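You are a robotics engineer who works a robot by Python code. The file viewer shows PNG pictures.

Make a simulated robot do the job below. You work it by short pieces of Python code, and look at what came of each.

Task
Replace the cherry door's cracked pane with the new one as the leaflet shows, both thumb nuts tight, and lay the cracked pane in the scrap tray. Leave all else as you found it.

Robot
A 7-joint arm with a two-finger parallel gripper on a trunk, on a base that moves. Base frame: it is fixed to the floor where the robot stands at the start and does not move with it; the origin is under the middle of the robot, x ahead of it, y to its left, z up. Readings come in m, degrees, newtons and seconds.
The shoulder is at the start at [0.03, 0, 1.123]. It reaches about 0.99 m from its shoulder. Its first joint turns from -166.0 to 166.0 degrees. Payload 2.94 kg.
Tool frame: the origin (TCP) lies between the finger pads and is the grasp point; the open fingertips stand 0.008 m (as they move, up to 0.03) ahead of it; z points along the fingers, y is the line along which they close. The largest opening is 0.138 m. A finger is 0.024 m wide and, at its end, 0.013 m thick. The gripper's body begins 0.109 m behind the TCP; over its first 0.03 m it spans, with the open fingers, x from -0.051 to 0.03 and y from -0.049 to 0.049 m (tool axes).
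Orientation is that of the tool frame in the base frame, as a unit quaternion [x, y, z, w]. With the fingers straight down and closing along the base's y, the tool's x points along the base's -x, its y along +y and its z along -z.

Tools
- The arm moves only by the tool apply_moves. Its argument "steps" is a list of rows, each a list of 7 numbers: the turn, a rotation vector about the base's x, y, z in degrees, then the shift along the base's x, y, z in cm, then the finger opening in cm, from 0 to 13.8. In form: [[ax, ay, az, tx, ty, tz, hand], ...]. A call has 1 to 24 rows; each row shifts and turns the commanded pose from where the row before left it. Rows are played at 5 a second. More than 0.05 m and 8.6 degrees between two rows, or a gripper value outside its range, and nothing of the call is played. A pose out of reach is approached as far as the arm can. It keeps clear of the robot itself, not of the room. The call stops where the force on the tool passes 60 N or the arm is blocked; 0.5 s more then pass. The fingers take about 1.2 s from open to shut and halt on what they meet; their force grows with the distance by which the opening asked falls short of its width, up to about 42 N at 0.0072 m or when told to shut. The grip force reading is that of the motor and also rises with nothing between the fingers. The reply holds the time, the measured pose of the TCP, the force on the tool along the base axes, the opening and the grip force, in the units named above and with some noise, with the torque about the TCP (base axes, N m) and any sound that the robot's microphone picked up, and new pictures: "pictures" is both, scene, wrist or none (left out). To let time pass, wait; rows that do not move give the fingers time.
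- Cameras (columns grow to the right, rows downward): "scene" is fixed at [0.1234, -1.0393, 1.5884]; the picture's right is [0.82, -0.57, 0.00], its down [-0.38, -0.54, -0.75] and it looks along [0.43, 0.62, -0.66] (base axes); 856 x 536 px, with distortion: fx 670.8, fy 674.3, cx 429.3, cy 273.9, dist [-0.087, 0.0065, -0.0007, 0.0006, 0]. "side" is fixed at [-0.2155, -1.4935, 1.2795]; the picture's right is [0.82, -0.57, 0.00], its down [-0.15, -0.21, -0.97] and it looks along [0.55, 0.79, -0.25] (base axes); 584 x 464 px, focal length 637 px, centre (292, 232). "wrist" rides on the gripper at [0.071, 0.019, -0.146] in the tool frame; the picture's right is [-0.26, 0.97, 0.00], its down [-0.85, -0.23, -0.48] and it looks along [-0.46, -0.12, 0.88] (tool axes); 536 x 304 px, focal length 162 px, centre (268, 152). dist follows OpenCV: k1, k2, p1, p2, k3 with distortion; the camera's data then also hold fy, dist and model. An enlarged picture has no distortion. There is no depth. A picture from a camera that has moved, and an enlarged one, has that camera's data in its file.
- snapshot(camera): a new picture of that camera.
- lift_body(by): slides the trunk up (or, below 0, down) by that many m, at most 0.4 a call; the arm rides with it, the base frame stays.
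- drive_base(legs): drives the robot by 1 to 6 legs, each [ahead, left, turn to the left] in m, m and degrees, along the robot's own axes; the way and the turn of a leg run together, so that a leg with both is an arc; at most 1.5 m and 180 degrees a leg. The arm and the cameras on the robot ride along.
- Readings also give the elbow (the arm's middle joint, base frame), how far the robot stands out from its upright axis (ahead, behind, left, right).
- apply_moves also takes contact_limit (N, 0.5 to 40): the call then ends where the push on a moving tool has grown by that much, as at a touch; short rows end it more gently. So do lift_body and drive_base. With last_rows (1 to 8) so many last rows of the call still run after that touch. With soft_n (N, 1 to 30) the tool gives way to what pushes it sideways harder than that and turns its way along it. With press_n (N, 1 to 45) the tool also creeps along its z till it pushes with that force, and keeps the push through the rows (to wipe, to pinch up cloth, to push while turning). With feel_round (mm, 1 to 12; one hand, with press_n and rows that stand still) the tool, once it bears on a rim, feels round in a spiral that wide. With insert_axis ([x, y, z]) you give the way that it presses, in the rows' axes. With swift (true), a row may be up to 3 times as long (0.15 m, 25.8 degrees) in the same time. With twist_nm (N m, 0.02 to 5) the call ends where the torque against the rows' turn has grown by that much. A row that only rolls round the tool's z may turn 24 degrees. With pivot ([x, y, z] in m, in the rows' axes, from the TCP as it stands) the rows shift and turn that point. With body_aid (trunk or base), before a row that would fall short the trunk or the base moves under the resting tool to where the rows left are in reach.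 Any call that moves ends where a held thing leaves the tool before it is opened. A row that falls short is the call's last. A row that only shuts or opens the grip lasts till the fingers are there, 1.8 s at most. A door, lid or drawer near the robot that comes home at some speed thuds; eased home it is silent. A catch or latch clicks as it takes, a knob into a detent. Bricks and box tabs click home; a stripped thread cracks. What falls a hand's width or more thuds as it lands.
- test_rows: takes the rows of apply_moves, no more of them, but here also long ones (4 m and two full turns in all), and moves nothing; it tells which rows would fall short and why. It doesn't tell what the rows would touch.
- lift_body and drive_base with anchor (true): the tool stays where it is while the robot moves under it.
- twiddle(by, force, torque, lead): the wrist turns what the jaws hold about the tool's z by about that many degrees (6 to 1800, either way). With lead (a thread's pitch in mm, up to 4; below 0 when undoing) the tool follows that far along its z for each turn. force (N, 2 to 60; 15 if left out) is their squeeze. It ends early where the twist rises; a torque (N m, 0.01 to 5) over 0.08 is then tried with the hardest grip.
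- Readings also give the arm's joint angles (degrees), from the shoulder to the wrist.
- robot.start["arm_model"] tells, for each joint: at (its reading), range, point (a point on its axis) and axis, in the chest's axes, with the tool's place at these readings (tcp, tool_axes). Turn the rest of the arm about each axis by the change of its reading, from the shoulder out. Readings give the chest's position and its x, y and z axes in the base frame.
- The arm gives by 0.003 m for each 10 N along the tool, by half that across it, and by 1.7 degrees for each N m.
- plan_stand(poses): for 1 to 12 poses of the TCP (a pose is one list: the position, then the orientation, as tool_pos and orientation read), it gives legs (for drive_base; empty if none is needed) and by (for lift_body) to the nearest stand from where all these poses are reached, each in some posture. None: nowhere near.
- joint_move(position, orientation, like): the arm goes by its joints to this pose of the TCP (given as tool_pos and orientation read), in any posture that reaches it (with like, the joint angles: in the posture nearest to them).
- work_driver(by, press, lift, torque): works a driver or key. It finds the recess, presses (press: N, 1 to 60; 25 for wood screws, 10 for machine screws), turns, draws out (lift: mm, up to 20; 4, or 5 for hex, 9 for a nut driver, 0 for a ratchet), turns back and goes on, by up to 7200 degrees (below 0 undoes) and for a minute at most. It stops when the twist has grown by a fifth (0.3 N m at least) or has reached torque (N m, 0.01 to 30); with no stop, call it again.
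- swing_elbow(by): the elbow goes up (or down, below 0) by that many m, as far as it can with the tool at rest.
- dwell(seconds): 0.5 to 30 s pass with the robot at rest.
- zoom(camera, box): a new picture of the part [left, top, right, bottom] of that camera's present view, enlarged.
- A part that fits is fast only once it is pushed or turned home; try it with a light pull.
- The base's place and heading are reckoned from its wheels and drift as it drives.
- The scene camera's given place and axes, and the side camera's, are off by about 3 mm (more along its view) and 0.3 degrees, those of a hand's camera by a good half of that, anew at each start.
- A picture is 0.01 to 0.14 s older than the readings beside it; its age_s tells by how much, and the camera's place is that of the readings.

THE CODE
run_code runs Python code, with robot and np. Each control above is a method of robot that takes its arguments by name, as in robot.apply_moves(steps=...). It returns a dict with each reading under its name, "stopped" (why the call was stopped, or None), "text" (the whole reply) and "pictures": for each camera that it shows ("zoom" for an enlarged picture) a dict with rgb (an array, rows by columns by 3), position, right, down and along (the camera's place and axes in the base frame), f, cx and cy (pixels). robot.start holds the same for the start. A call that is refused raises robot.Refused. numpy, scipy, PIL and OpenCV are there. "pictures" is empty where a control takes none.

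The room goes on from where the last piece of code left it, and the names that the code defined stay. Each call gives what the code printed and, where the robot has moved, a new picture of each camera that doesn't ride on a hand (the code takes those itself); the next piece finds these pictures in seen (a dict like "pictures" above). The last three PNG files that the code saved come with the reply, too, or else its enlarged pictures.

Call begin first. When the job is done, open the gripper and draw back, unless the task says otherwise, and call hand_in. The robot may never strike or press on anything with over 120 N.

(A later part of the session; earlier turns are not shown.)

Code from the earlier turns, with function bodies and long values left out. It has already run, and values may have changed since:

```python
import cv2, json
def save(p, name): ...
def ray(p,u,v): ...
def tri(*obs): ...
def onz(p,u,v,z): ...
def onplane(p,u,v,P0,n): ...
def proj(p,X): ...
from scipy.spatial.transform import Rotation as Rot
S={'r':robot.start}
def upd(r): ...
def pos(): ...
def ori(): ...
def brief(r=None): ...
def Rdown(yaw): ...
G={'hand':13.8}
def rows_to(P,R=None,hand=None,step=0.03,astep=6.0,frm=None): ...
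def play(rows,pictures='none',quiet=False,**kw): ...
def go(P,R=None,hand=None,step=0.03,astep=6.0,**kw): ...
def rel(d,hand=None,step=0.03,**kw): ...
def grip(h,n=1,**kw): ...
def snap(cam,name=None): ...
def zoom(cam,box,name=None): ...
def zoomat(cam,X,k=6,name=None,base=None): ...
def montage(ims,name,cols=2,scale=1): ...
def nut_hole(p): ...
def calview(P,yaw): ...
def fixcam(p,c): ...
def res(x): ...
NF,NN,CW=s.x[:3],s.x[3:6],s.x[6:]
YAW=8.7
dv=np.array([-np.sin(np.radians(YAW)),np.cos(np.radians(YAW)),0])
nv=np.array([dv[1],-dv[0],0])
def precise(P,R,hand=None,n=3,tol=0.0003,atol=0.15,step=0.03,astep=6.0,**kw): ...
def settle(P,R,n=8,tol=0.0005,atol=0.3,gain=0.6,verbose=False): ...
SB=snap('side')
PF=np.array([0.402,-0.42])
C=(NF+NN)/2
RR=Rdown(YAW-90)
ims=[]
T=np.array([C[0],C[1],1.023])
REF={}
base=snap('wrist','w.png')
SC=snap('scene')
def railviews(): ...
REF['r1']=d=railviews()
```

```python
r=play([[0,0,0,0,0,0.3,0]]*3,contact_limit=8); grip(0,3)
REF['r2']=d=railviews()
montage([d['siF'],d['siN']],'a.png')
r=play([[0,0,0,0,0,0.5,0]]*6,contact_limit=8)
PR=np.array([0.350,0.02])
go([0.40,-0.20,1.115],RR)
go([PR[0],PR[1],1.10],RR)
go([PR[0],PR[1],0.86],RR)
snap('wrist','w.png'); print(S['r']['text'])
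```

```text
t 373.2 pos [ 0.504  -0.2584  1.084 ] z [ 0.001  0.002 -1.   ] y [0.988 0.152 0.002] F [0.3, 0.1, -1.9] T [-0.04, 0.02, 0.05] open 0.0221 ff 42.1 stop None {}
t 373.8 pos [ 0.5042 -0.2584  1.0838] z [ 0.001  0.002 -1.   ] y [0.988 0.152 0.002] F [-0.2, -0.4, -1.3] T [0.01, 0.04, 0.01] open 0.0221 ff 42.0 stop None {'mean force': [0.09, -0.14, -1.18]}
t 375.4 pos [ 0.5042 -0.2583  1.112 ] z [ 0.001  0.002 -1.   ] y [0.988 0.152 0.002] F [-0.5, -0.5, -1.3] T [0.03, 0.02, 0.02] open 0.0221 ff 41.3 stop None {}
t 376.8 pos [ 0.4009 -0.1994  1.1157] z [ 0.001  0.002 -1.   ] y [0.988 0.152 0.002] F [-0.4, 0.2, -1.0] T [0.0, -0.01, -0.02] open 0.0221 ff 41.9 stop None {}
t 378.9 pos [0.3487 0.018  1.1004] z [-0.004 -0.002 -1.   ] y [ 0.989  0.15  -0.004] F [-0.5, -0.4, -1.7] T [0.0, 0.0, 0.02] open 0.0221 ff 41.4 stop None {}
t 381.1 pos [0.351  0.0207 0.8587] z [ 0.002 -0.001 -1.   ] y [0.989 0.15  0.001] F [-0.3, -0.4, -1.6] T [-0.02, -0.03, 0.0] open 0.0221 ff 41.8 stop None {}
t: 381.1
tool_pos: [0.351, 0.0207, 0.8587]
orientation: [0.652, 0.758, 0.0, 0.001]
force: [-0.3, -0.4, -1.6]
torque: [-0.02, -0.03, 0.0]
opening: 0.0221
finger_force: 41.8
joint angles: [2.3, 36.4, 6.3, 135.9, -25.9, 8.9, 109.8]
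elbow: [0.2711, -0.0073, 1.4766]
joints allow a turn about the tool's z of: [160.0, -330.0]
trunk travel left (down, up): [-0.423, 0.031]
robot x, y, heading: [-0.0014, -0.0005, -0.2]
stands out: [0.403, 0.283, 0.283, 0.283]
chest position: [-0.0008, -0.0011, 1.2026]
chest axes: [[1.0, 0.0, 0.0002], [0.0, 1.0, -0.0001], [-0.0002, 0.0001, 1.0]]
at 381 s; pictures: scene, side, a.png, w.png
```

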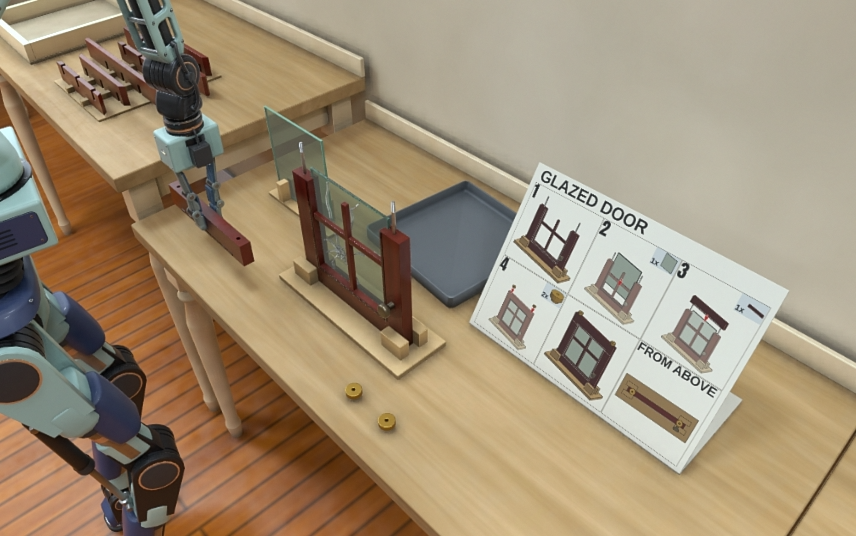

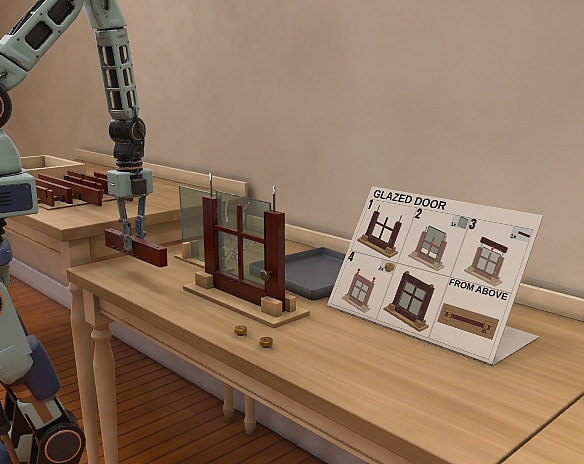

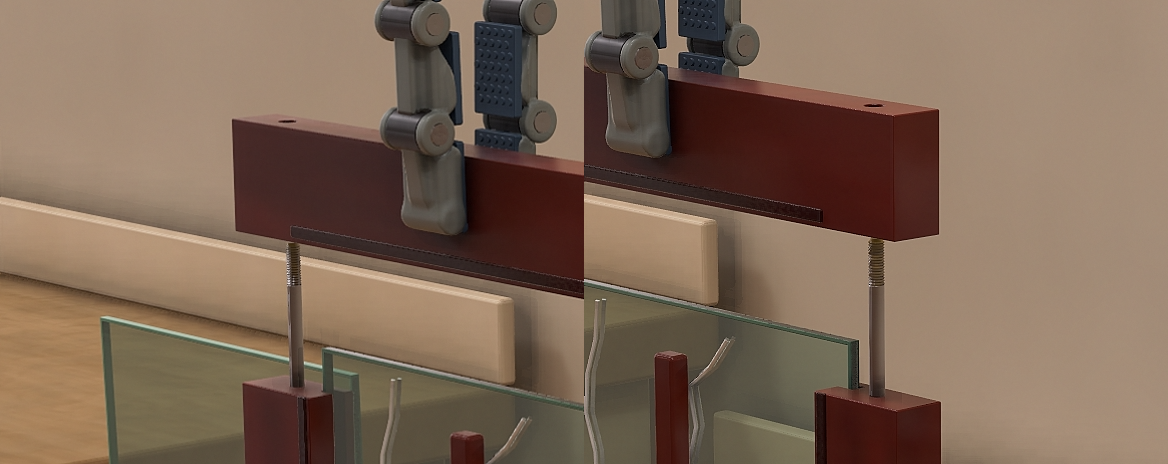

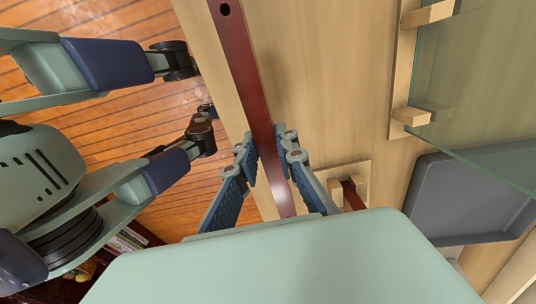

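```python
r=upd(robot.lift_body(by=-0.08,anchor=True)); brief(); print(r['joint angles'])
PR=np.array([0.362,0.025])
go([PR[0],PR[1],0.81],RR); settle([PR[0],PR[1],0.81],RR,n=4,tol=0.001); print(S['r']['joint angles'])
r=play([[0,0,0,0,0,-0.2,0]]*20,contact_limit=3.5); grip(0,3); print(S['r']['joint angles'])
zoomat('side',pos()+[0,0,-0.02],k=4,base=SB,name='a.png')
```

```text
t 382.9 pos [0.351  0.0205 0.8589] z [-0.004 -0.002 -1.   ] y [ 0.989  0.15  -0.004] F [0.3, -0.6, -2.1] T [-0.02, 0.01, 0.01] open 0.0221 ff 41.8 stop None {}
[14.3, 23.1, 19.5, 137.3, -20.5, 22.3, 104.2]
t 383.8 pos [0.3608 0.023  0.8102] z [ 0.004  0.002 -1.   ] y [0.988 0.152 0.004] F [-0.3, -0.6, -2.1] T [0.01, -0.04, -0.02] open 0.0221 ff 42.2 stop None {}
t 384.7 pos [0.3612 0.0254 0.81  ] z [ 0.004  0.002 -1.   ] y [0.988 0.152 0.004] F [-0.4, 0.3, -1.2] T [-0.04, 0.0, 0.02] open 0.0221 ff 41.5 stop None {}
[6.2, 32.2, 11.5, 135.1, -25.1, 14.3, 109.2]
t 388.0 pos [0.3632 0.0257 0.786 ] z [ 0.004  0.002 -1.   ] y [0.988 0.152 0.004] F [-0.9, -0.3, 3.7] T [0.34, 0.15, 0.14] open 0.0221 ff 41.2 stop stopped in row 14: the force on the tool changed by as much as was asked; the commanded pose now lies on the row's line, as far along as the tool got {}
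t 388.6 pos [0.3632 0.0257 0.786 ] z [ 0.004  0.002 -1.   ] y [0.988 0.152 0.004] F [-1.1, -1.5, -0.1] T [-0.07, 0.0, -0.04] open 0.0221 ff 42.0 stop None {'mean force': [-0.05, 0.04, 0.16]}
[3.4, 35.9, 8.5, 134.4, -27.1, 11.1, 111.4]
at 389 s; pictures: scene, side, a.png
```

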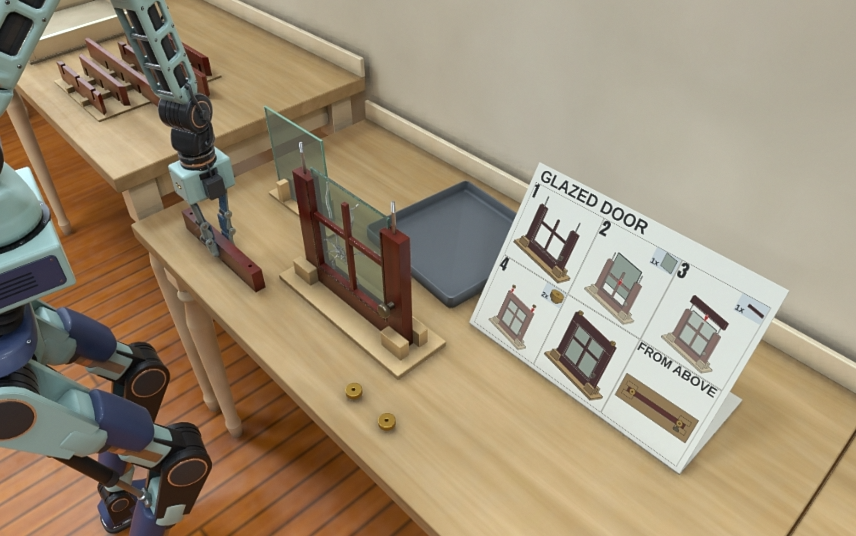

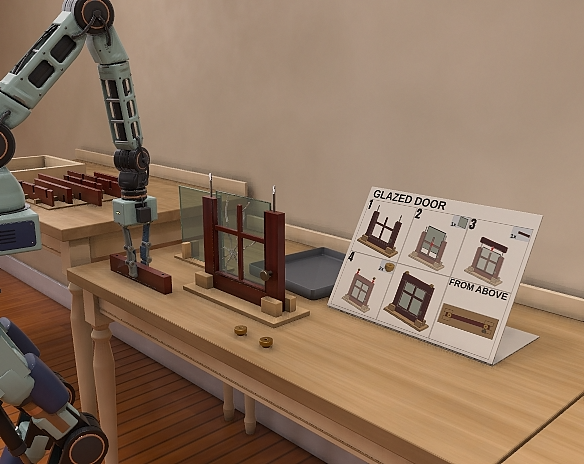

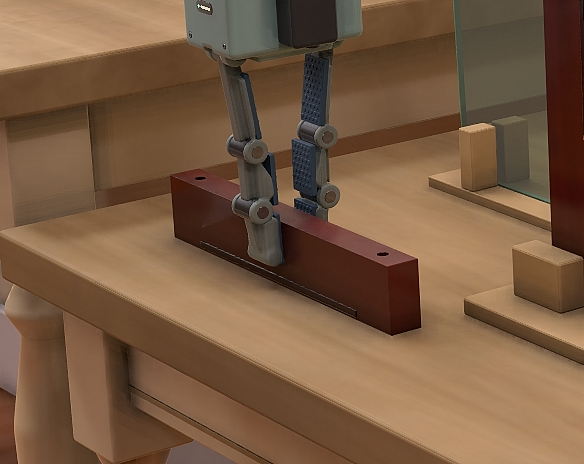

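```python
RAIL_park=(pos(),ori())
REF['rpark_w']=zoom('wrist',[178,0,268,51])
grip(2.6,1); grip(4.5,2)
rel([0,0,0.06],step=0.012)
go([PR[0],PR[1],1.10],RR)
r=upd(robot.lift_body(by=0.06,anchor=True))
def view(P,R,targets,k=6):
    go(P,R,quiet=True); grip(G['hand'],3,quiet=True)
    base=snap('wrist')
    return [fixcam(zoomat('wrist',X,k=k,base=base),CW) for X in targets], fixcam(base,CW)
PTF=C+dv*0.098; PTN=C-dv*0.098; PTF[2]=PTN[2]=0.99
G['hand']=8
V1,b1=view(C+nv*0.068+[0,0,0.05],Rdown(YAW),[PTF,PTN])
V2,b2=view(C-nv*0.02+[0,0,0.05],Rdown(YAW),[PTF,PTN])
V3,b3=view(C+nv*0.125+[0,0,0.05],Rdown(YAW),[PTF,PTN])
montage(V1+V2+V3,'a.png',scale=1.5); save(b3,'w.png')
```

```text
t 389.2 pos [0.3633 0.0256 0.786 ] z [ 0.004  0.002 -1.   ] y [0.988 0.152 0.004] F [-0.1, -0.2, -0.4] T [0.03, -0.02, -0.01] open 0.0265 ff 0.1 stop None {'mean force': [0.1, -0.13, -0.15]}
t 390.2 pos [0.3633 0.0257 0.786 ] z [ 0.004  0.002 -1.   ] y [0.988 0.152 0.004] F [0.5, -0.2, -0.1] T [0.01, 0.01, -0.01] open 0.0446 ff 0.1 stop None {'mean force': [-0.24, -0.22, -0.1]}
t 391.9 pos [0.3617 0.0258 0.8467] z [ 0.004  0.002 -1.   ] y [0.988 0.152 0.004] F [-1.2, -0.1, -0.4] T [0.0, -0.02, -0.01] open 0.0446 ff 0.0 stop None {}
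t 394.1 pos [0.3623 0.0251 1.0993] z [-0.003 -0.003 -1.   ] y [ 0.99   0.141 -0.003] F [-0.1, -0.8, -0.1] T [0.0, -0.03, 0.0] open 0.0446 ff 0.1 stop None {}
at 404 s; pictures: scene, side, a.png, w.png
```

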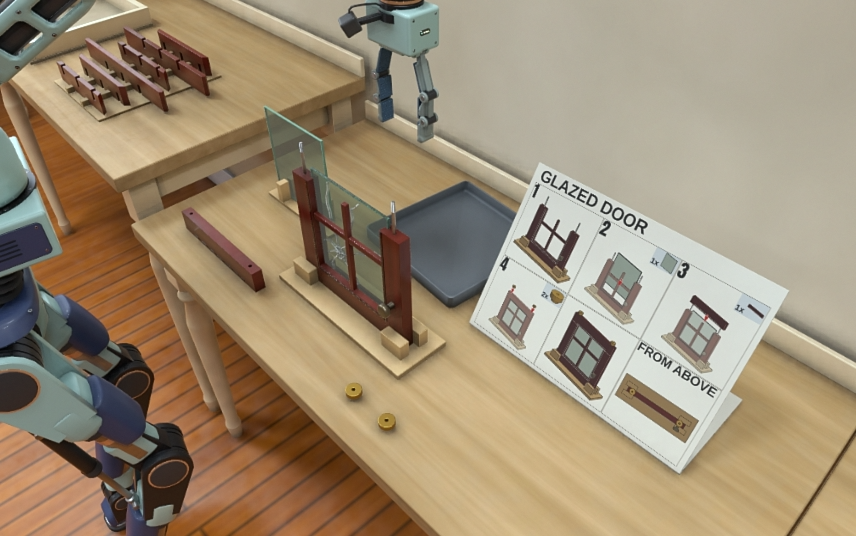

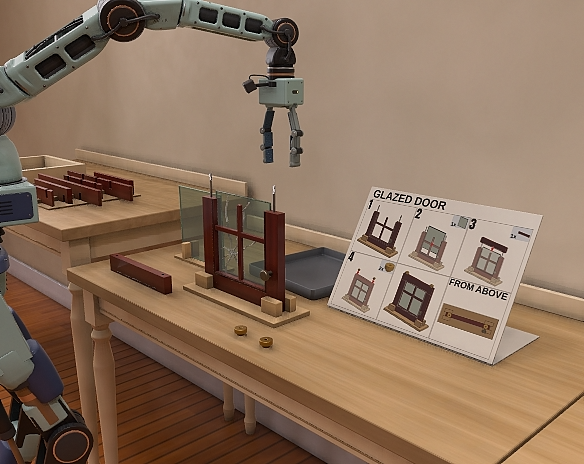

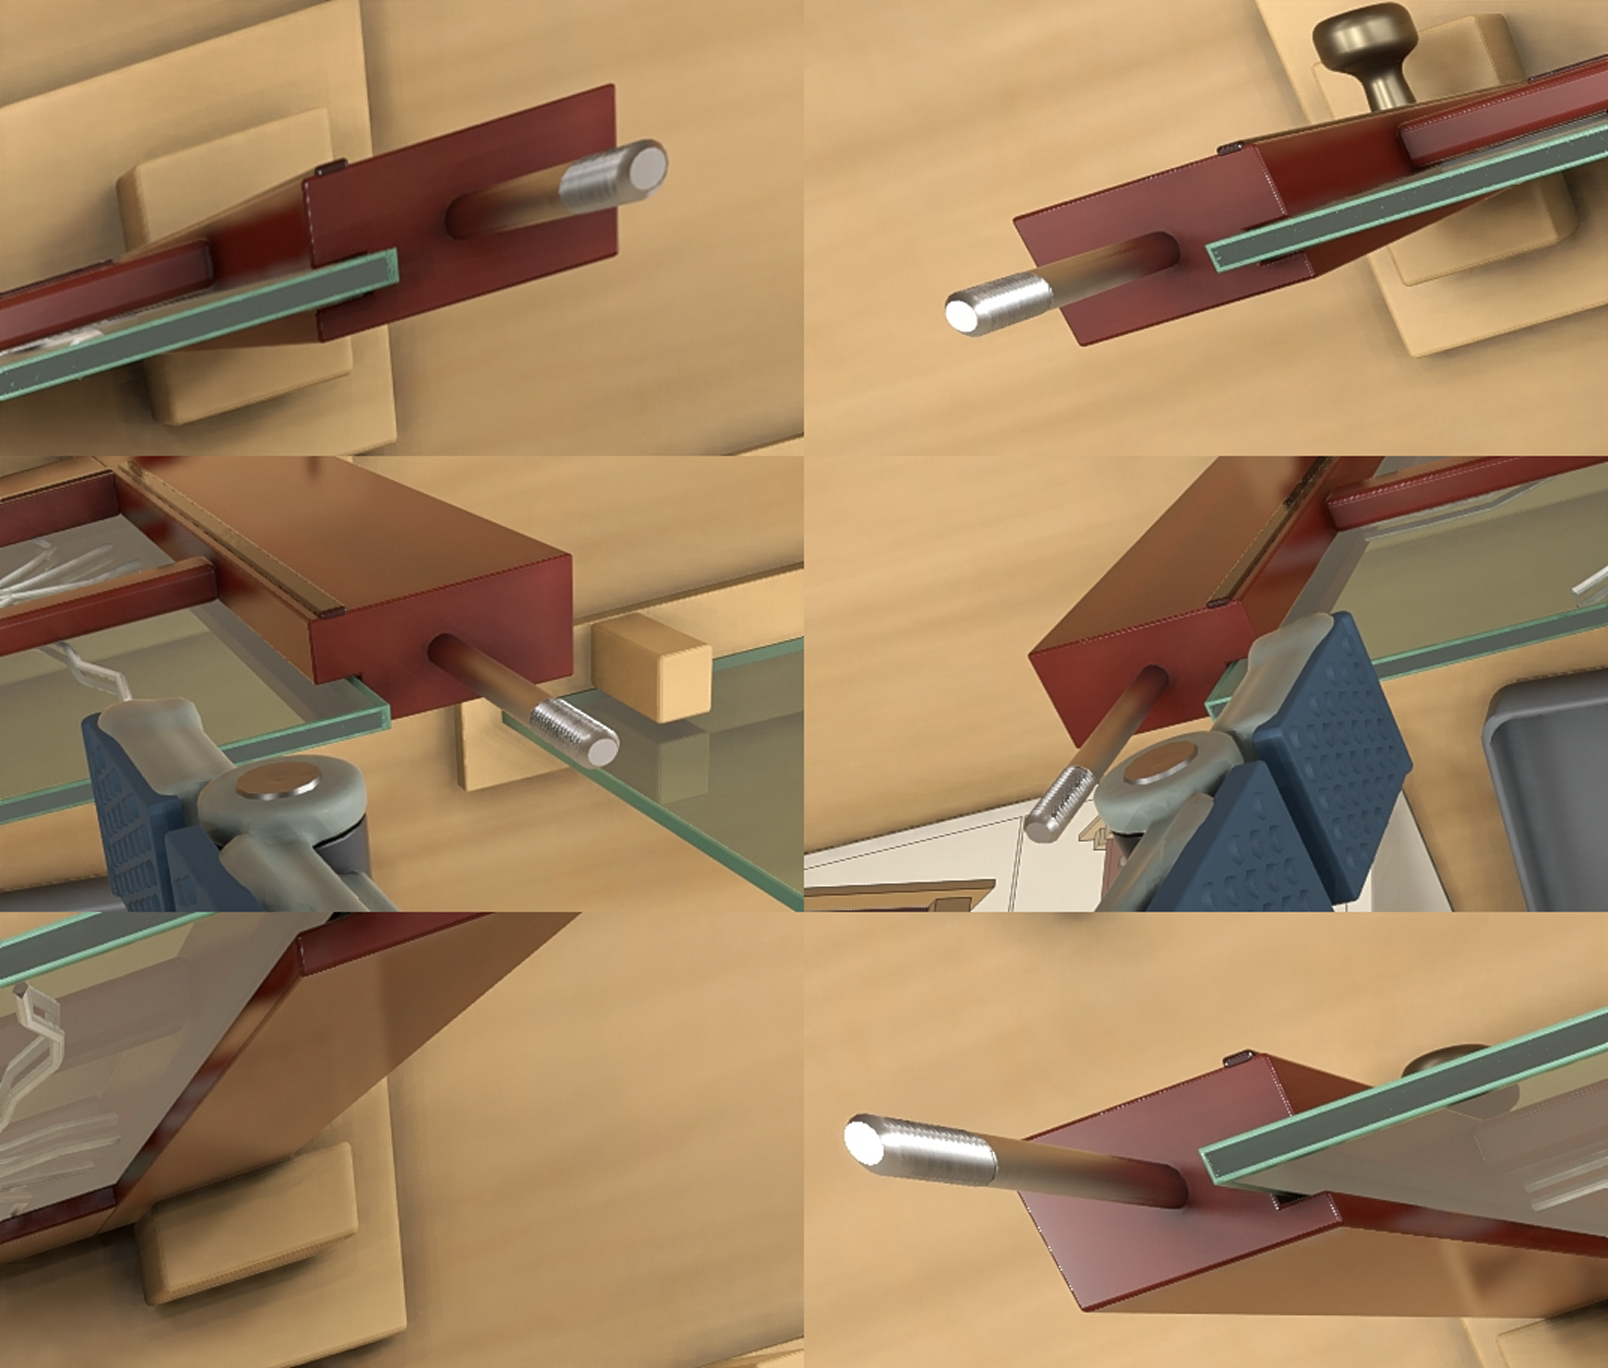

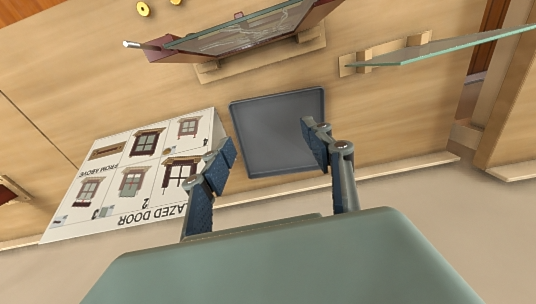

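```python
def m(p,u,v,col,row,s=1.5): return (p,(u+0.5)/s-0.5-536*col,(v+0.5)/s-0.5-304*row)
def dc(X): X=np.array(X)-[C[0],C[1],0]; return np.array([X@dv,X@nv,X[2]])*1000
def show(n,*o):
    X,e=tri(*o); print(n,X,dc(X).round(1),e); return X
show('paneF',m(V1[0],398,265,0,0),m(V2[0],389.5,715.5,0,1))
show('F fi',m(V1[0],304,182,0,0),m(V2[0],310,622,0,1))
show('F fo',m(V1[0],614,84,0,0),m(V2[0],572,555,0,1))
show('F bo',m(V1[0],617,255,0,0),m(V2[0],573,673,0,1))
show('F bi',m(V1[0],320,341,0,0),m(V3[0],300,975,0,2))
show('F stud',m(V1[0],648,166,0,0),m(V2[0],602,752,0,1))
show('paneN',m(V1[1],1212,259,1,0),m(V3[1],1206.5,1168,1,2))
show('N fi',m(V1[1],1254,144,1,0),m(V3[1],1268,1056,1,2),m(V2[1],1242,602,1,1))
show('N fo',m(V1[1],1014,219,1,0),m(V2[1],1029,655,1,1))
show('N bo',m(V1[1],1082,346,1,0),m(V3[1],1085,1311,1,2))
show('N bi',m(V1[1],1315,276,1,0),m(V3[1],1341,1224,1,2))
show('N stud',m(V1[1],961,316,1,0),m(V3[1],863,1143,1,2),m(V2[1],1040,831,1,1))
for n,a in dict(gFfi=m(V2[0],315,685,0,1),gFfd=m(V2[0],360,675,0,1),F_fi=m(V2[0],310,622,0,1),F_bo=m(V2[0],573,673,0,1),gNbd=m(V3[1],1278,1208,1,2),gNbi=m(V3[1],1329,1193,1,2),N_bi=m(V3[1],1341,1224,1,2),gNfi=m(V3[1],1296,1115,1,2),N_fi=m(V3[1],1268,1056,1,2)).items(): print(n,dc(onz(*a,0.972)).round(1))
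NPF=np.array([0.5466,0.1542,0.951]); NPN=NPF-dv*0.195
NC=(NPF+NPN)/2
U1,c1=view([NC[0]+0.07,NC[1],1.07],Rdown(YAW),[NPF,NPN])
U2,c2=view([NC[0]-0.04,NC[1],1.07],Rdown(YAW),[NPF,NPN])
montage(U1+U2,'a.png',scale=1.5); montage([c1,c2],'w.png',scale=1.5)
```

```text
paneF [ 0.4933 -0.1621  0.9927] [ 96.8   3.4 992.7] [0.6, 0.6]
F fi [ 0.4808 -0.1707  0.9751] [ 90.1 -10.2 975.1] [0.5, 0.5]
F fo [ 0.474  -0.1274  0.9762] [134.  -10.5 976.2] [0.5, 0.5]
F bo [ 0.4951 -0.1236  0.9748] [134.5  11.  974.8] [0.5, 0.5]
F bi [ 0.5016 -0.1686  0.9777] [ 89.1  10.6 977.7] [0.7, 0.7]
F stud [ 0.4877 -0.1479  1.0344] [ 111.7    0.1 1034.4] [0.6, 0.6]
paneN [ 0.5224 -0.3524  0.9953] [-95.8   3.4 995.3] [0.4, 0.4]
N fi [ 0.5079 -0.3483  0.9767] [-89.5 -10.4 976.7] [0.2, 0.3, 0.1]
N fo [ 0.5145 -0.3921  0.9755] [-133.9  -10.4  975.5] [0.2, 0.2]
N bo [ 0.5353 -0.3875  0.978 ] [-132.4   10.9  978. ] [0.2, 0.2]
N bi [ 0.5287 -0.3448  0.9776] [-89.3  10.7 977.6] [0.5, 0.5]
N stud [ 0.5216 -0.369   1.0338] [-112.1    0.1 1033.8] [0.3, 0.4, 0.2]
gFfi [ 90.3   2.3 972. ]
gFfd [ 98.2   2.6 972. ]
F_fi [ 90.5  -9.3 972. ]
F_bo [135.2  12.  972. ]
gNbd [-100.4    5.4  972. ]
gNbi [-92.    5.7 972. ]
N_bi [-92.3   9.7 972. ]
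gNfi [-91.7  -4.2 972. ]
N_fi [-91.9 -11.5 972. ]
at 409 s; pictures: scene, side, a.png, w.png
```

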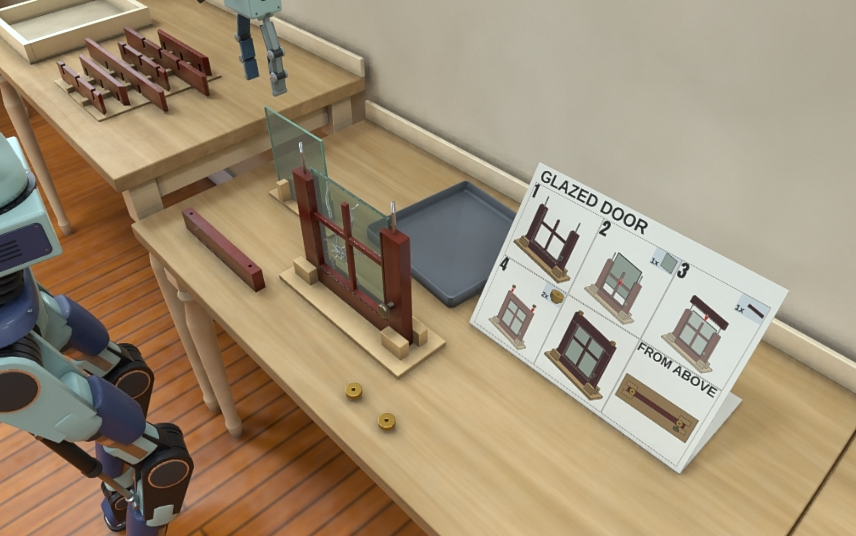

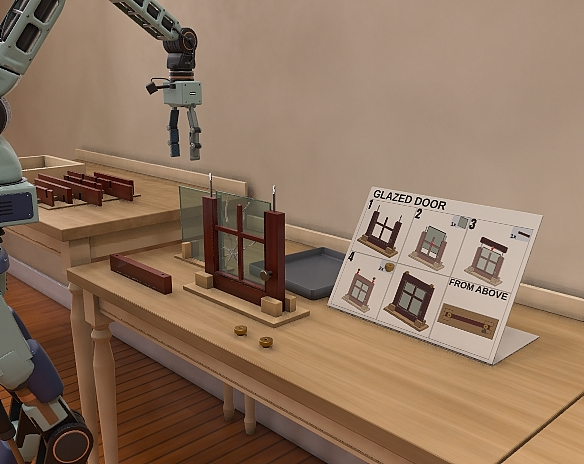

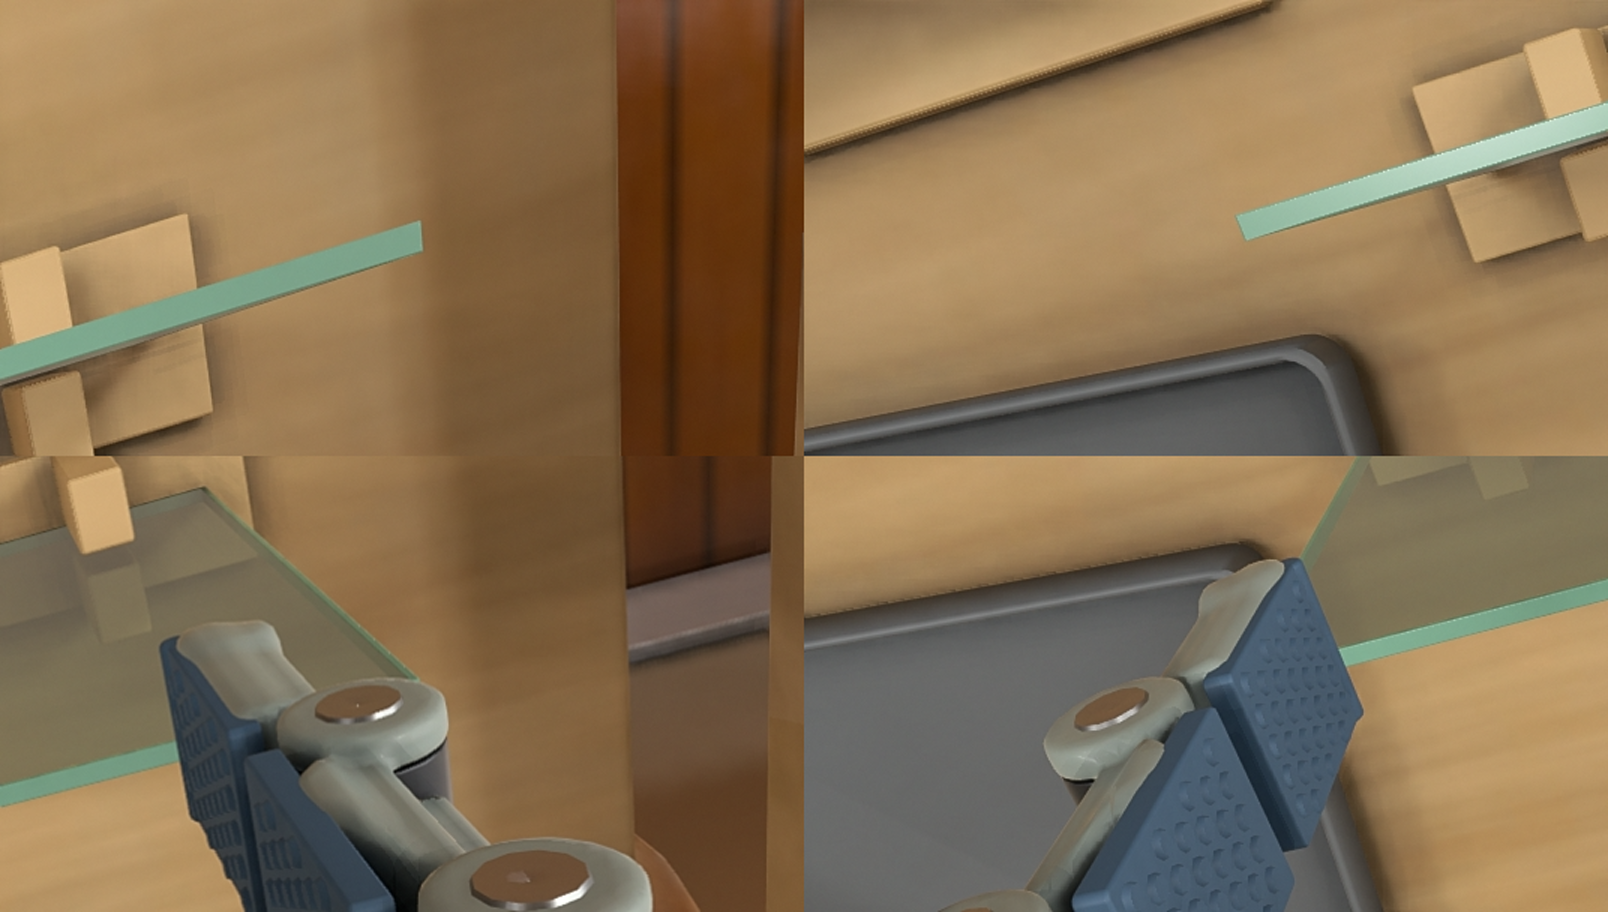

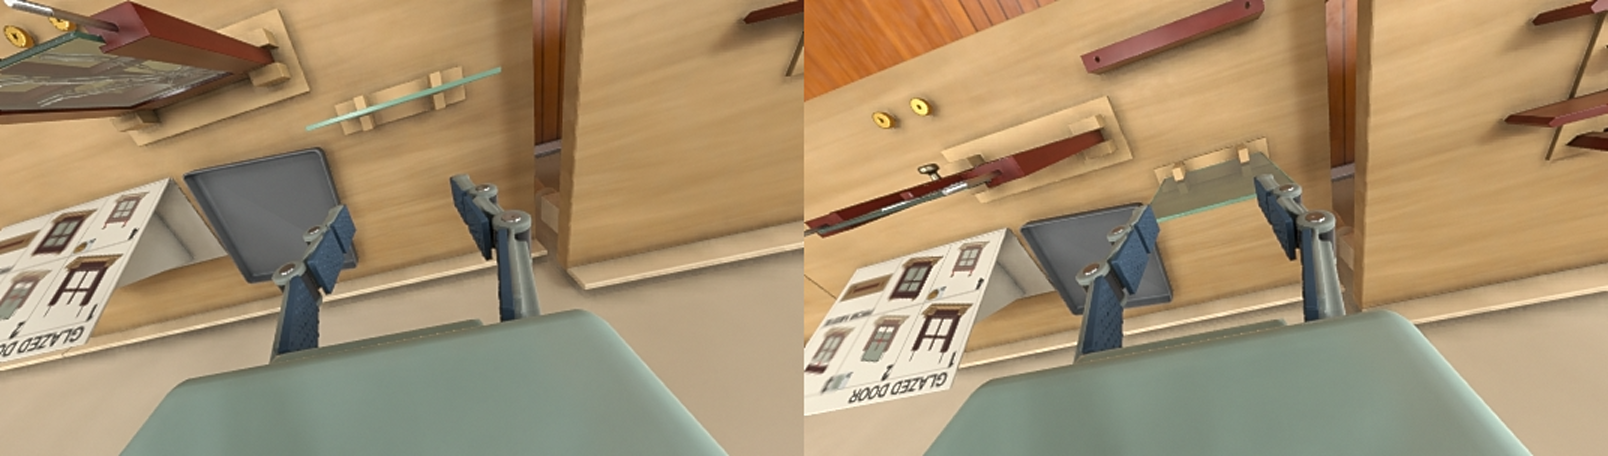

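```python
U3,c3=view([NC[0]+0.01,NC[1]+0.0,1.07],Rdown(YAW),[NPF,NPN])
G['hand']=13.8
U4,c4=view([NC[0]+0.12,NC[1]+0.0,1.07],Rdown(YAW),[NPF,NPN])
montage(U3+U4,'a.png',scale=1.5)
TC=np.array([0.76,-0.215,0.76])
T1,d1=view([0.68,-0.19,1.09],Rdown(YAW),[TC],k=2.5)
T2,d2=view([0.66,-0.19,1.09],Rdown(YAW-90),[TC+[0,0.02,0]],k=2)
montage(T1+T2,'b.png',scale=1.5)
```

```text
at 420 s; pictures: scene, side, a.png, b.png
```

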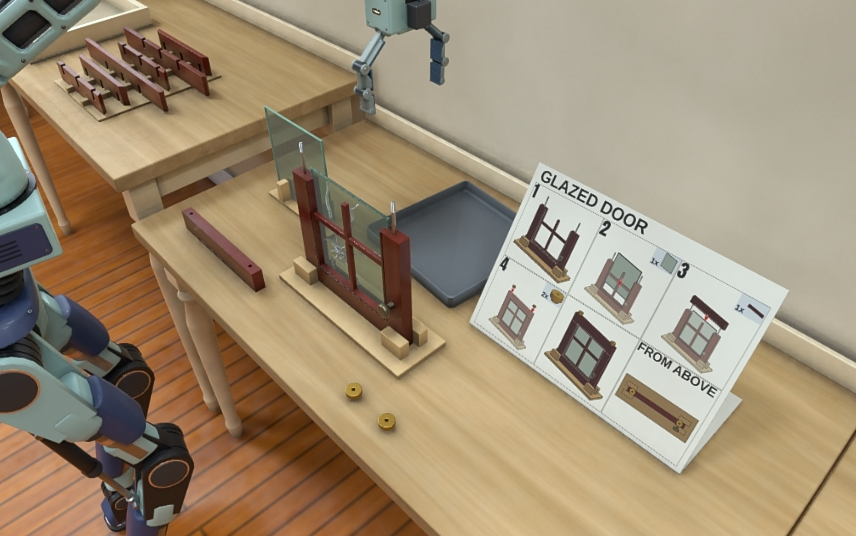

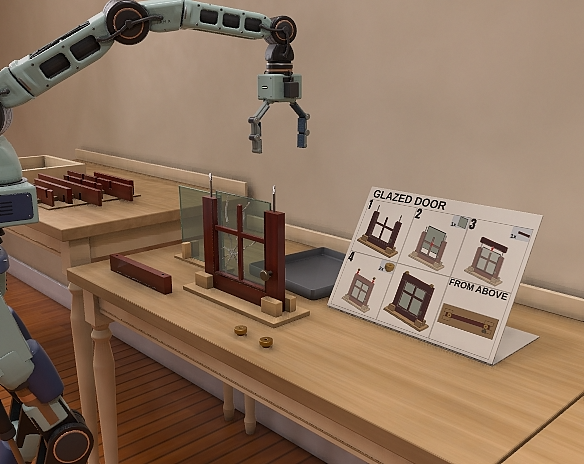

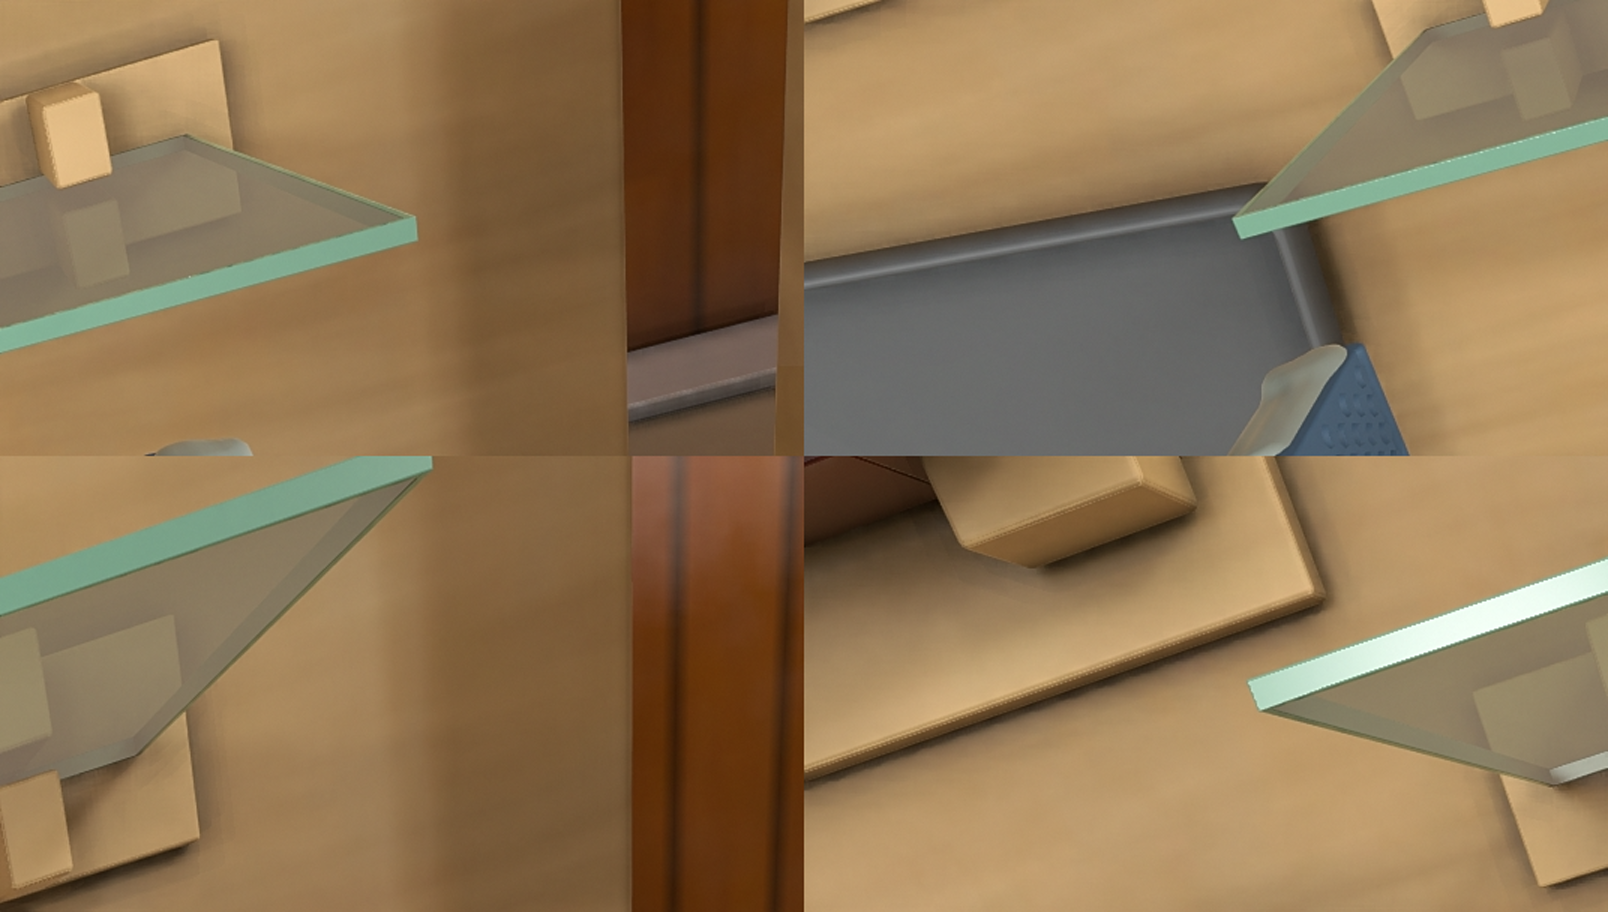

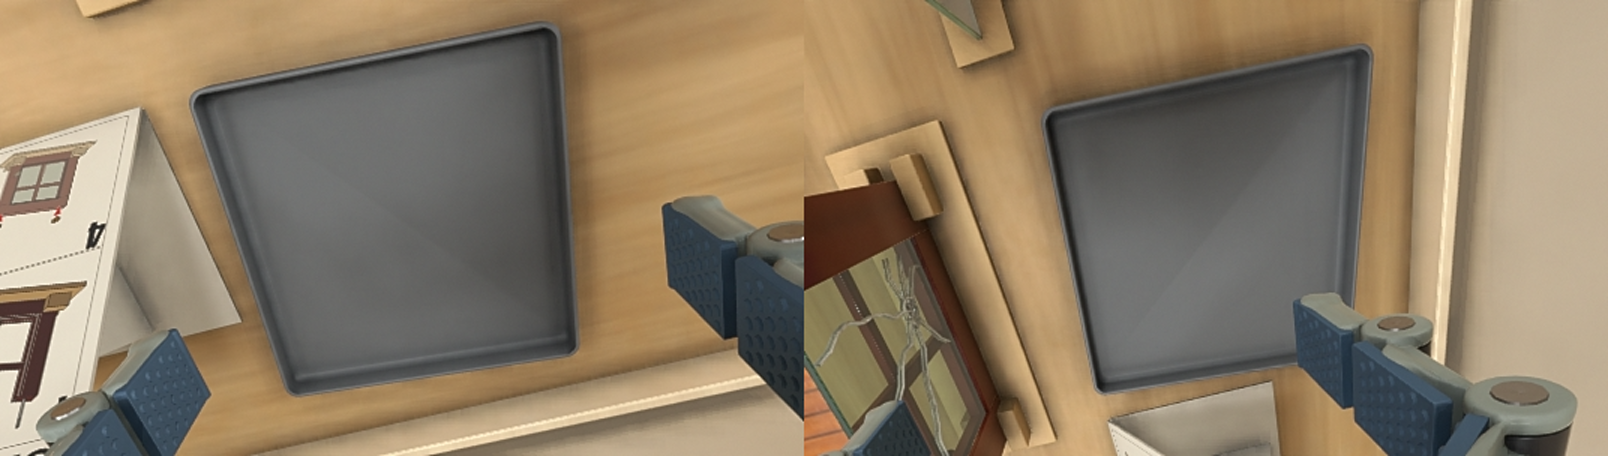

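```python
NPF=show('newF',m(U1[0],421.5,235.5,0,0),m(U3[0],416.5,228,0,0))
show('newF back',m(U1[0],423,250,0,0),m(U3[0],417,240,0,0),m(U4[0],433,468,0,1))
NPN=show('newN',m(U1[1],1241.5,228,1,0),m(U3[1],1237,228,1,0),m(U4[1],1255,696,1,1))
show('newF bottom',m(U3[0],186,135,0,0),m(U4[0],133,748,0,1))
show('newN bottom',m(U3[1],1427,29,1,0),m(U4[1],1552,777,1,1))
# tray outer rim corners (sharp-corner extrapolation)
show('tray near,+y',m(T1[0],558,18,0,0),m(T2[0],1041,111,1,0))
show('tray far,+y',m(T1[0],579,356,0,0),m(T2[0],1374,41,1,0))
show('tray near,-y',m(T1[0],187,92,0,0),m(T2[0],1095,396,1,0))
for n,uv in dict(a=(558,18),b=(579,356),c=(187,92),d=(290,398)).items(): print(n,onz(*m(T1[0],*uv,0,0),0.765))
print('leaf back foot',onz(*m(T1[0],241,321,0,0),0.74),onz(*m(T1[0],141,108,0,0),0.74))
print('skirt',onz(*m(T2[0],1420,20,1,0),0.74),onz(*m(T2[0],1410,300,1,0),0.74))
print(np.linalg.norm(NPF-NPN),np.degrees(np.arctan2(-(NPF-NPN)[0],(NPF-NPN)[1])))
```

```text
newF [0.5465 0.1593 0.9486] [406.4 104.6 948.6] [0.3, 0.3]
newF back [0.5487 0.1607 0.9471] [407.4 107.  947.1] [0.3, 0.9, 1.0]
newN [ 0.5764 -0.0326  0.947 ] [212.1 105.1 947. ] [0.5, 0.5, 0.8]
newF bottom [0.5506 0.1628 0.7291] [409.2 109.2 729.1] [0.5, 0.5]
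newN bottom [ 0.5803 -0.0323  0.7324] [211.9 109.  732.4] [1.1, 1.1]
tray near,+y [ 0.622  -0.0835  0.7427] [154.9 142.5 742.7] [0.2, 0.2]
tray far,+y [ 0.8998 -0.0666  0.7508] [129.7 419.7 750.8] [1.5, 1.5]
tray near,-y [ 0.6383 -0.3547  0.7621] [-115.6  117.6  762.1] [0.5, 0.5]
a [ 0.6211 -0.0878  0.765 ]
b [ 0.8923 -0.0708  0.765 ]
c [ 0.6385 -0.354   0.765 ]
d [ 0.9072 -0.3375  0.765 ]
leaf back foot [ 0.8353 -0.3721  0.74  ] [ 0.6474 -0.4018  0.74  ]
skirt [ 0.9389 -0.0544  0.74  ] [ 0.9752 -0.2911  0.74  ]
0.1942521011407562 8.852724060095156
at 420 s; pictures: none, as the robot has not moved
```

```python
TY=3.7
tu=np.array([np.cos(np.radians(TY)),np.sin(np.radians(TY)),0]); tv=np.array([-tu[1],tu[0],0]); ez=np.array([0,0,1.])
TCc=np.array([0.765,-0.2125,0.0]); ZFL=0.743
def Rtilt(psi):  # psi: tool axis angle from the horizontal, coming from +v
    return Rot.from_rotvec(-tu*np.radians(90-psi))*Rdown(TY)
GU=-0.040; VB=-0.115; LP=0.2
def rigid(th,lift=0.0):
    t=np.radians(th)
    return TCc+tu*GU+tv*(VB+LP*np.cos(t))+ez*(ZFL+0.002+LP*np.sin(t)+lift),Rtilt(th)
def D(a,b,z): return np.array([C[0],C[1],0])+dv*a+nv*b+ez*z
def chain(wps,hand,frm=None):
    rows=[];p,R=frm or (pos(),ori())
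    for P,Rn in wps:
        rows.append(list(map(float,np.r_[(Rn*R.inv()).as_rotvec(degrees=True),(np.array(P)-p)*100,hand]))); p,R=np.array(P),Rn
    return rows
wps=[(D(0.028,0.0036,1.08),RR),(D(0.028,0.0036,0.994),RR),(D(0.028,0.0036,1.22),RR),(np.array([0.60,-0.17,1.24]),RR),(np.array([0.66,-0.13,1.22]),Rtilt(75)),rigid(60,0.15),rigid(55,0.05),rigid(55),rigid(45),rigid(35),(TCc+tu*GU+tv*0.089+ez*0.79,Rtilt(52))]
r=robot.test_rows(steps=chain(wps,5)); print(r['text'])
print(S['r']['text'])
```

```text
every row is in reach
t: 419.6
tool_pos: [0.6605, -0.189, 1.0907]
orientation: [0.651, 0.759, 0.0, 0.002]
force: [0.7, 0.4, -0.5]
mean force: [-0.32, 0.03, 0.06]
torque: [0.0, 0.03, 0.0]
opening: 0.138
finger_force: 0.0
joint angles: [22.5, 52.5, 14.2, 46.4, -11.4, 81.9, 69.0]
elbow: [0.3145, -0.1089, 1.3769]
joints allow a turn about the tool's z of: [110.0, -250.0]
trunk travel left (down, up): [-0.403, 0.05]
robot x, y, heading: [-0.0014, -0.0005, -0.2]
stands out: [0.752, 0.283, 0.283, 0.283]
chest position: [0.0, 0.0004, 1.1824]
chest axes: [[1.0, 0.0, 0.0], [0.0, 1.0, 0.0], [0.0, 0.0, 1.0]]
at 420 s; pictures: scene, side
```

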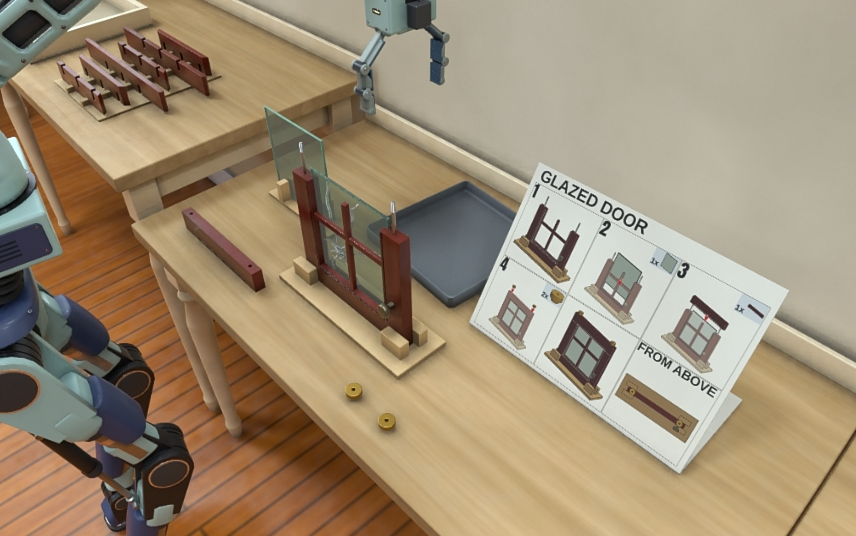

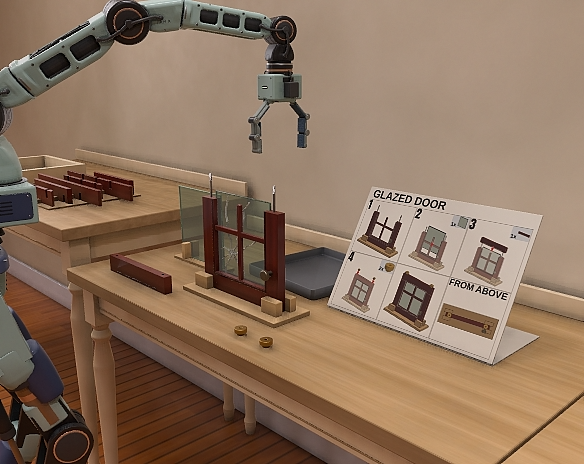

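```python
def segdist(A,B,Cc,Dd):
    s=np.linspace(0,1,41)[:,None]; P=A+(B-A)*s; Q=Cc+(Dd-Cc)*s
    return np.linalg.norm(P[:,None]-Q[None],axis=2).min()
def armclear():
    E=np.array(S['r']['elbow']); Wc=pos()-ori().as_matrix()[:,2]*0.272
    print('joints',S['r']['joint angles'],'elbow',E,'wrist',Wc,'forearm-newpane %.3f'%segdist(E,Wc,NPF,NPN),'forearm-studs %.3f'%segdist(E,Wc,NF,NN),'trunk',S['r']['trunk travel left (down, up)'])
go([0.66,-0.13,1.10],Rtilt(75),hand=2.5); armclear()
go(*rigid(55,0.05)); armclear()
go(*rigid(45,0.01)); armclear()
go(*rigid(38,0.0)); armclear()
```

```text
t 423.1 pos [ 0.6589 -0.1311  1.0979] z [ 0.017 -0.257 -0.966] y [-0.066  0.964 -0.258] F [-0.3, 0.1, -0.2] T [0.0, -0.02, 0.02] open 0.0252 ff 0.1 stop None {}
joints [16.9, 47.1, 23.2, 58.4, -32.6, 77.9, 2.6] elbow [ 0.3054 -0.0697  1.4046] wrist [ 0.6543 -0.0611  1.3607] forearm-newpane 0.421 forearm-studs 0.356 trunk [-0.403, 0.05]
t 424.7 pos [ 0.7274 -0.2145  0.9611] z [ 0.034 -0.577 -0.816] y [-0.046  0.815 -0.578] F [0.4, -0.3, 0.0] T [0.02, -0.01, 0.0] open 0.0252 ff 0.1 stop None {}
joints [8.1, 70.7, 9.6, 39.7, -47.0, 71.2, 8.0] elbow [ 0.3794 -0.0449  1.2707] wrist [ 0.7183 -0.0575  1.1831] forearm-newpane 0.265 forearm-studs 0.224 trunk [-0.403, 0.05]
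t 425.7 pos [ 0.7229 -0.1897  0.8971] z [ 0.051 -0.702 -0.711] y [-0.05   0.709 -0.704] F [-0.8, 0.3, -0.2] T [-0.01, -0.02, 0.0] open 0.0252 ff 0.1 stop None {}
joints [1.0, 76.7, 2.9, 43.0, -52.7, 67.6, 20.2] elbow [ 0.3892 -0.0054  1.2348] wrist [0.709  0.0012 1.0904] forearm-newpane 0.187 forearm-studs 0.204 trunk [-0.403, 0.05]
t 426.6 pos [ 0.7217 -0.1742  0.866 ] z [ 0.043 -0.785 -0.618] y [-0.037  0.617 -0.786] F [0.3, 0.7, 0.5] T [0.0, 0.0, -0.01] open 0.0252 ff 0.0 stop None {}
joints [-3.6, 84.9, -0.7, 35.3, -55.1, 71.9, 24.4] elbow [0.3905 0.0212 1.1819] wrist [0.7101 0.0394 1.034 ] forearm-newpane 0.139 forearm-studs 0.199 trunk [-0.403, 0.05]
at 427 s; pictures: scene, side
```

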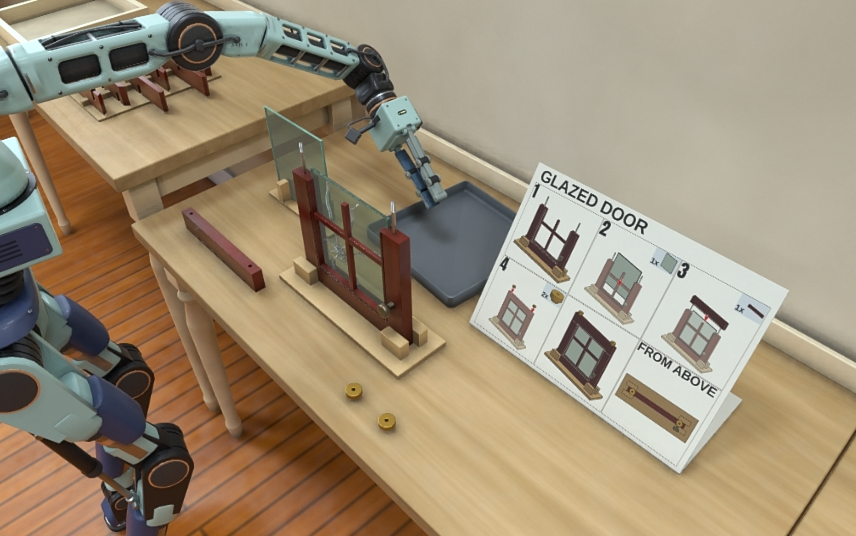

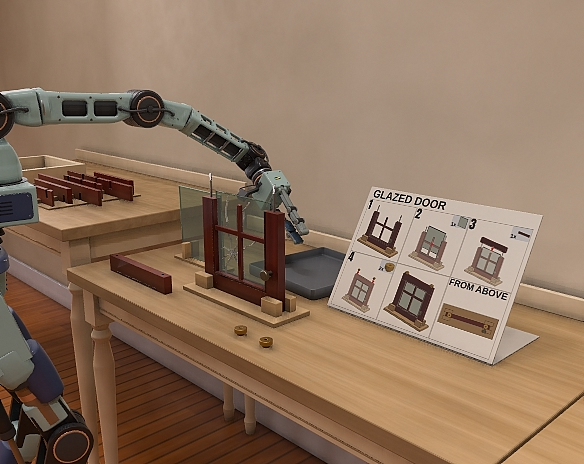

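```python
GU=-0.034
def padpose(v,z,psi,w,d=0.0):
    R=Rtilt(psi); M=R.as_matrix()
    Q=TCc+tu*GU+tv*v+ez*z
    return Q-M[:,1]*w/2-M[:,2]*(0.0305-d),R
def tipvz(w=None):
    M=ori().as_matrix(); w=S['r']['opening'] if w is None else w
    Q=pos()+M[:,1]*w/2+M[:,2]*0.0305-TCc
    return np.array([Q@tu,Q@tv,Q[2]])
go(*padpose(0.06,0.785,52,0.045),hand=4.5); armclear(); settle(*padpose(0.06,0.785,52,0.045),n=3,tol=0.001,atol=0.5)
r=play([[0,0,0,0,0,-0.2,4.5]]*20,contact_limit=2.5); grip(4.5,2); print(tipvz()); armclear()
z1=zoomat('side',pos(),k=5,base=SB); z2=zoomat('scene',pos()+[-0.05,0,0.05],k=3,base=SC)
montage([z1,z2],'a.png'); snap('wrist','w.png')
rel([0,0,0.03],step=0.01)
```

```text
t 427.6 pos [ 0.7268 -0.1514  0.8243] z [ 0.04  -0.617 -0.786] y [-0.048  0.784 -0.619] F [1.2, 0.7, -0.2] T [-0.01, 0.0, 0.03] open 0.0451 ff 0.1 stop None {}
joints [0.4, 86.4, 6.1, 31.8, -48.7, 68.1, 17.9] elbow [0.3893 0.0023 1.1741] wrist [0.716  0.0165 1.038 ] forearm-newpane 0.140 forearm-studs 0.180 trunk [-0.403, 0.05]
t 429.1 pos [ 0.7291 -0.1522  0.8246] z [ 0.04  -0.615 -0.787] y [-0.05   0.786 -0.617] F [-0.4, -0.1, 0.2] T [0.02, 0.02, -0.02] open 0.0451 ff 0.1 stop None {}
t 433.6 pos [ 0.7281 -0.1514  0.7891] z [ 0.04  -0.617 -0.786] y [-0.048  0.785 -0.618] F [0.7, -0.6, 0.6] T [-0.01, 0.01, 0.0] open 0.0451 ff 0.0 stop stopped in row 20: the force on the tool changed by as much as was asked; the commanded pose now lies on the row's line, as far along as the tool got {}
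t 434.1 pos [ 0.7277 -0.1523  0.7881] z [ 0.04  -0.617 -0.786] y [-0.048  0.785 -0.618] F [-0.1, 0.2, 0.7] T [0.03, 0.06, 0.01] open 0.0451 ff 0.1 stop None {'mean force': [0.3, 0.49, 1.14]}
[-0.0333  0.0614  0.7502]
joints [-0.1, 94.0, 5.9, 22.1, -47.9, 69.2, 16.0] elbow [0.3893 0.0057 1.1261] wrist [0.7169 0.0155 1.0019] forearm-newpane 0.103 forearm-studs 0.164 trunk [-0.403, 0.05]
t 435.3 pos [ 0.7281 -0.152   0.819 ] z [ 0.04  -0.617 -0.786] y [-0.049  0.784 -0.619] F [-0.1, -0.1, 0.1] T [0.03, -0.01, 0.01] open 0.0451 ff 0.0 stop None {}
at 435 s; pictures: scene, side, a.png, w.png
```

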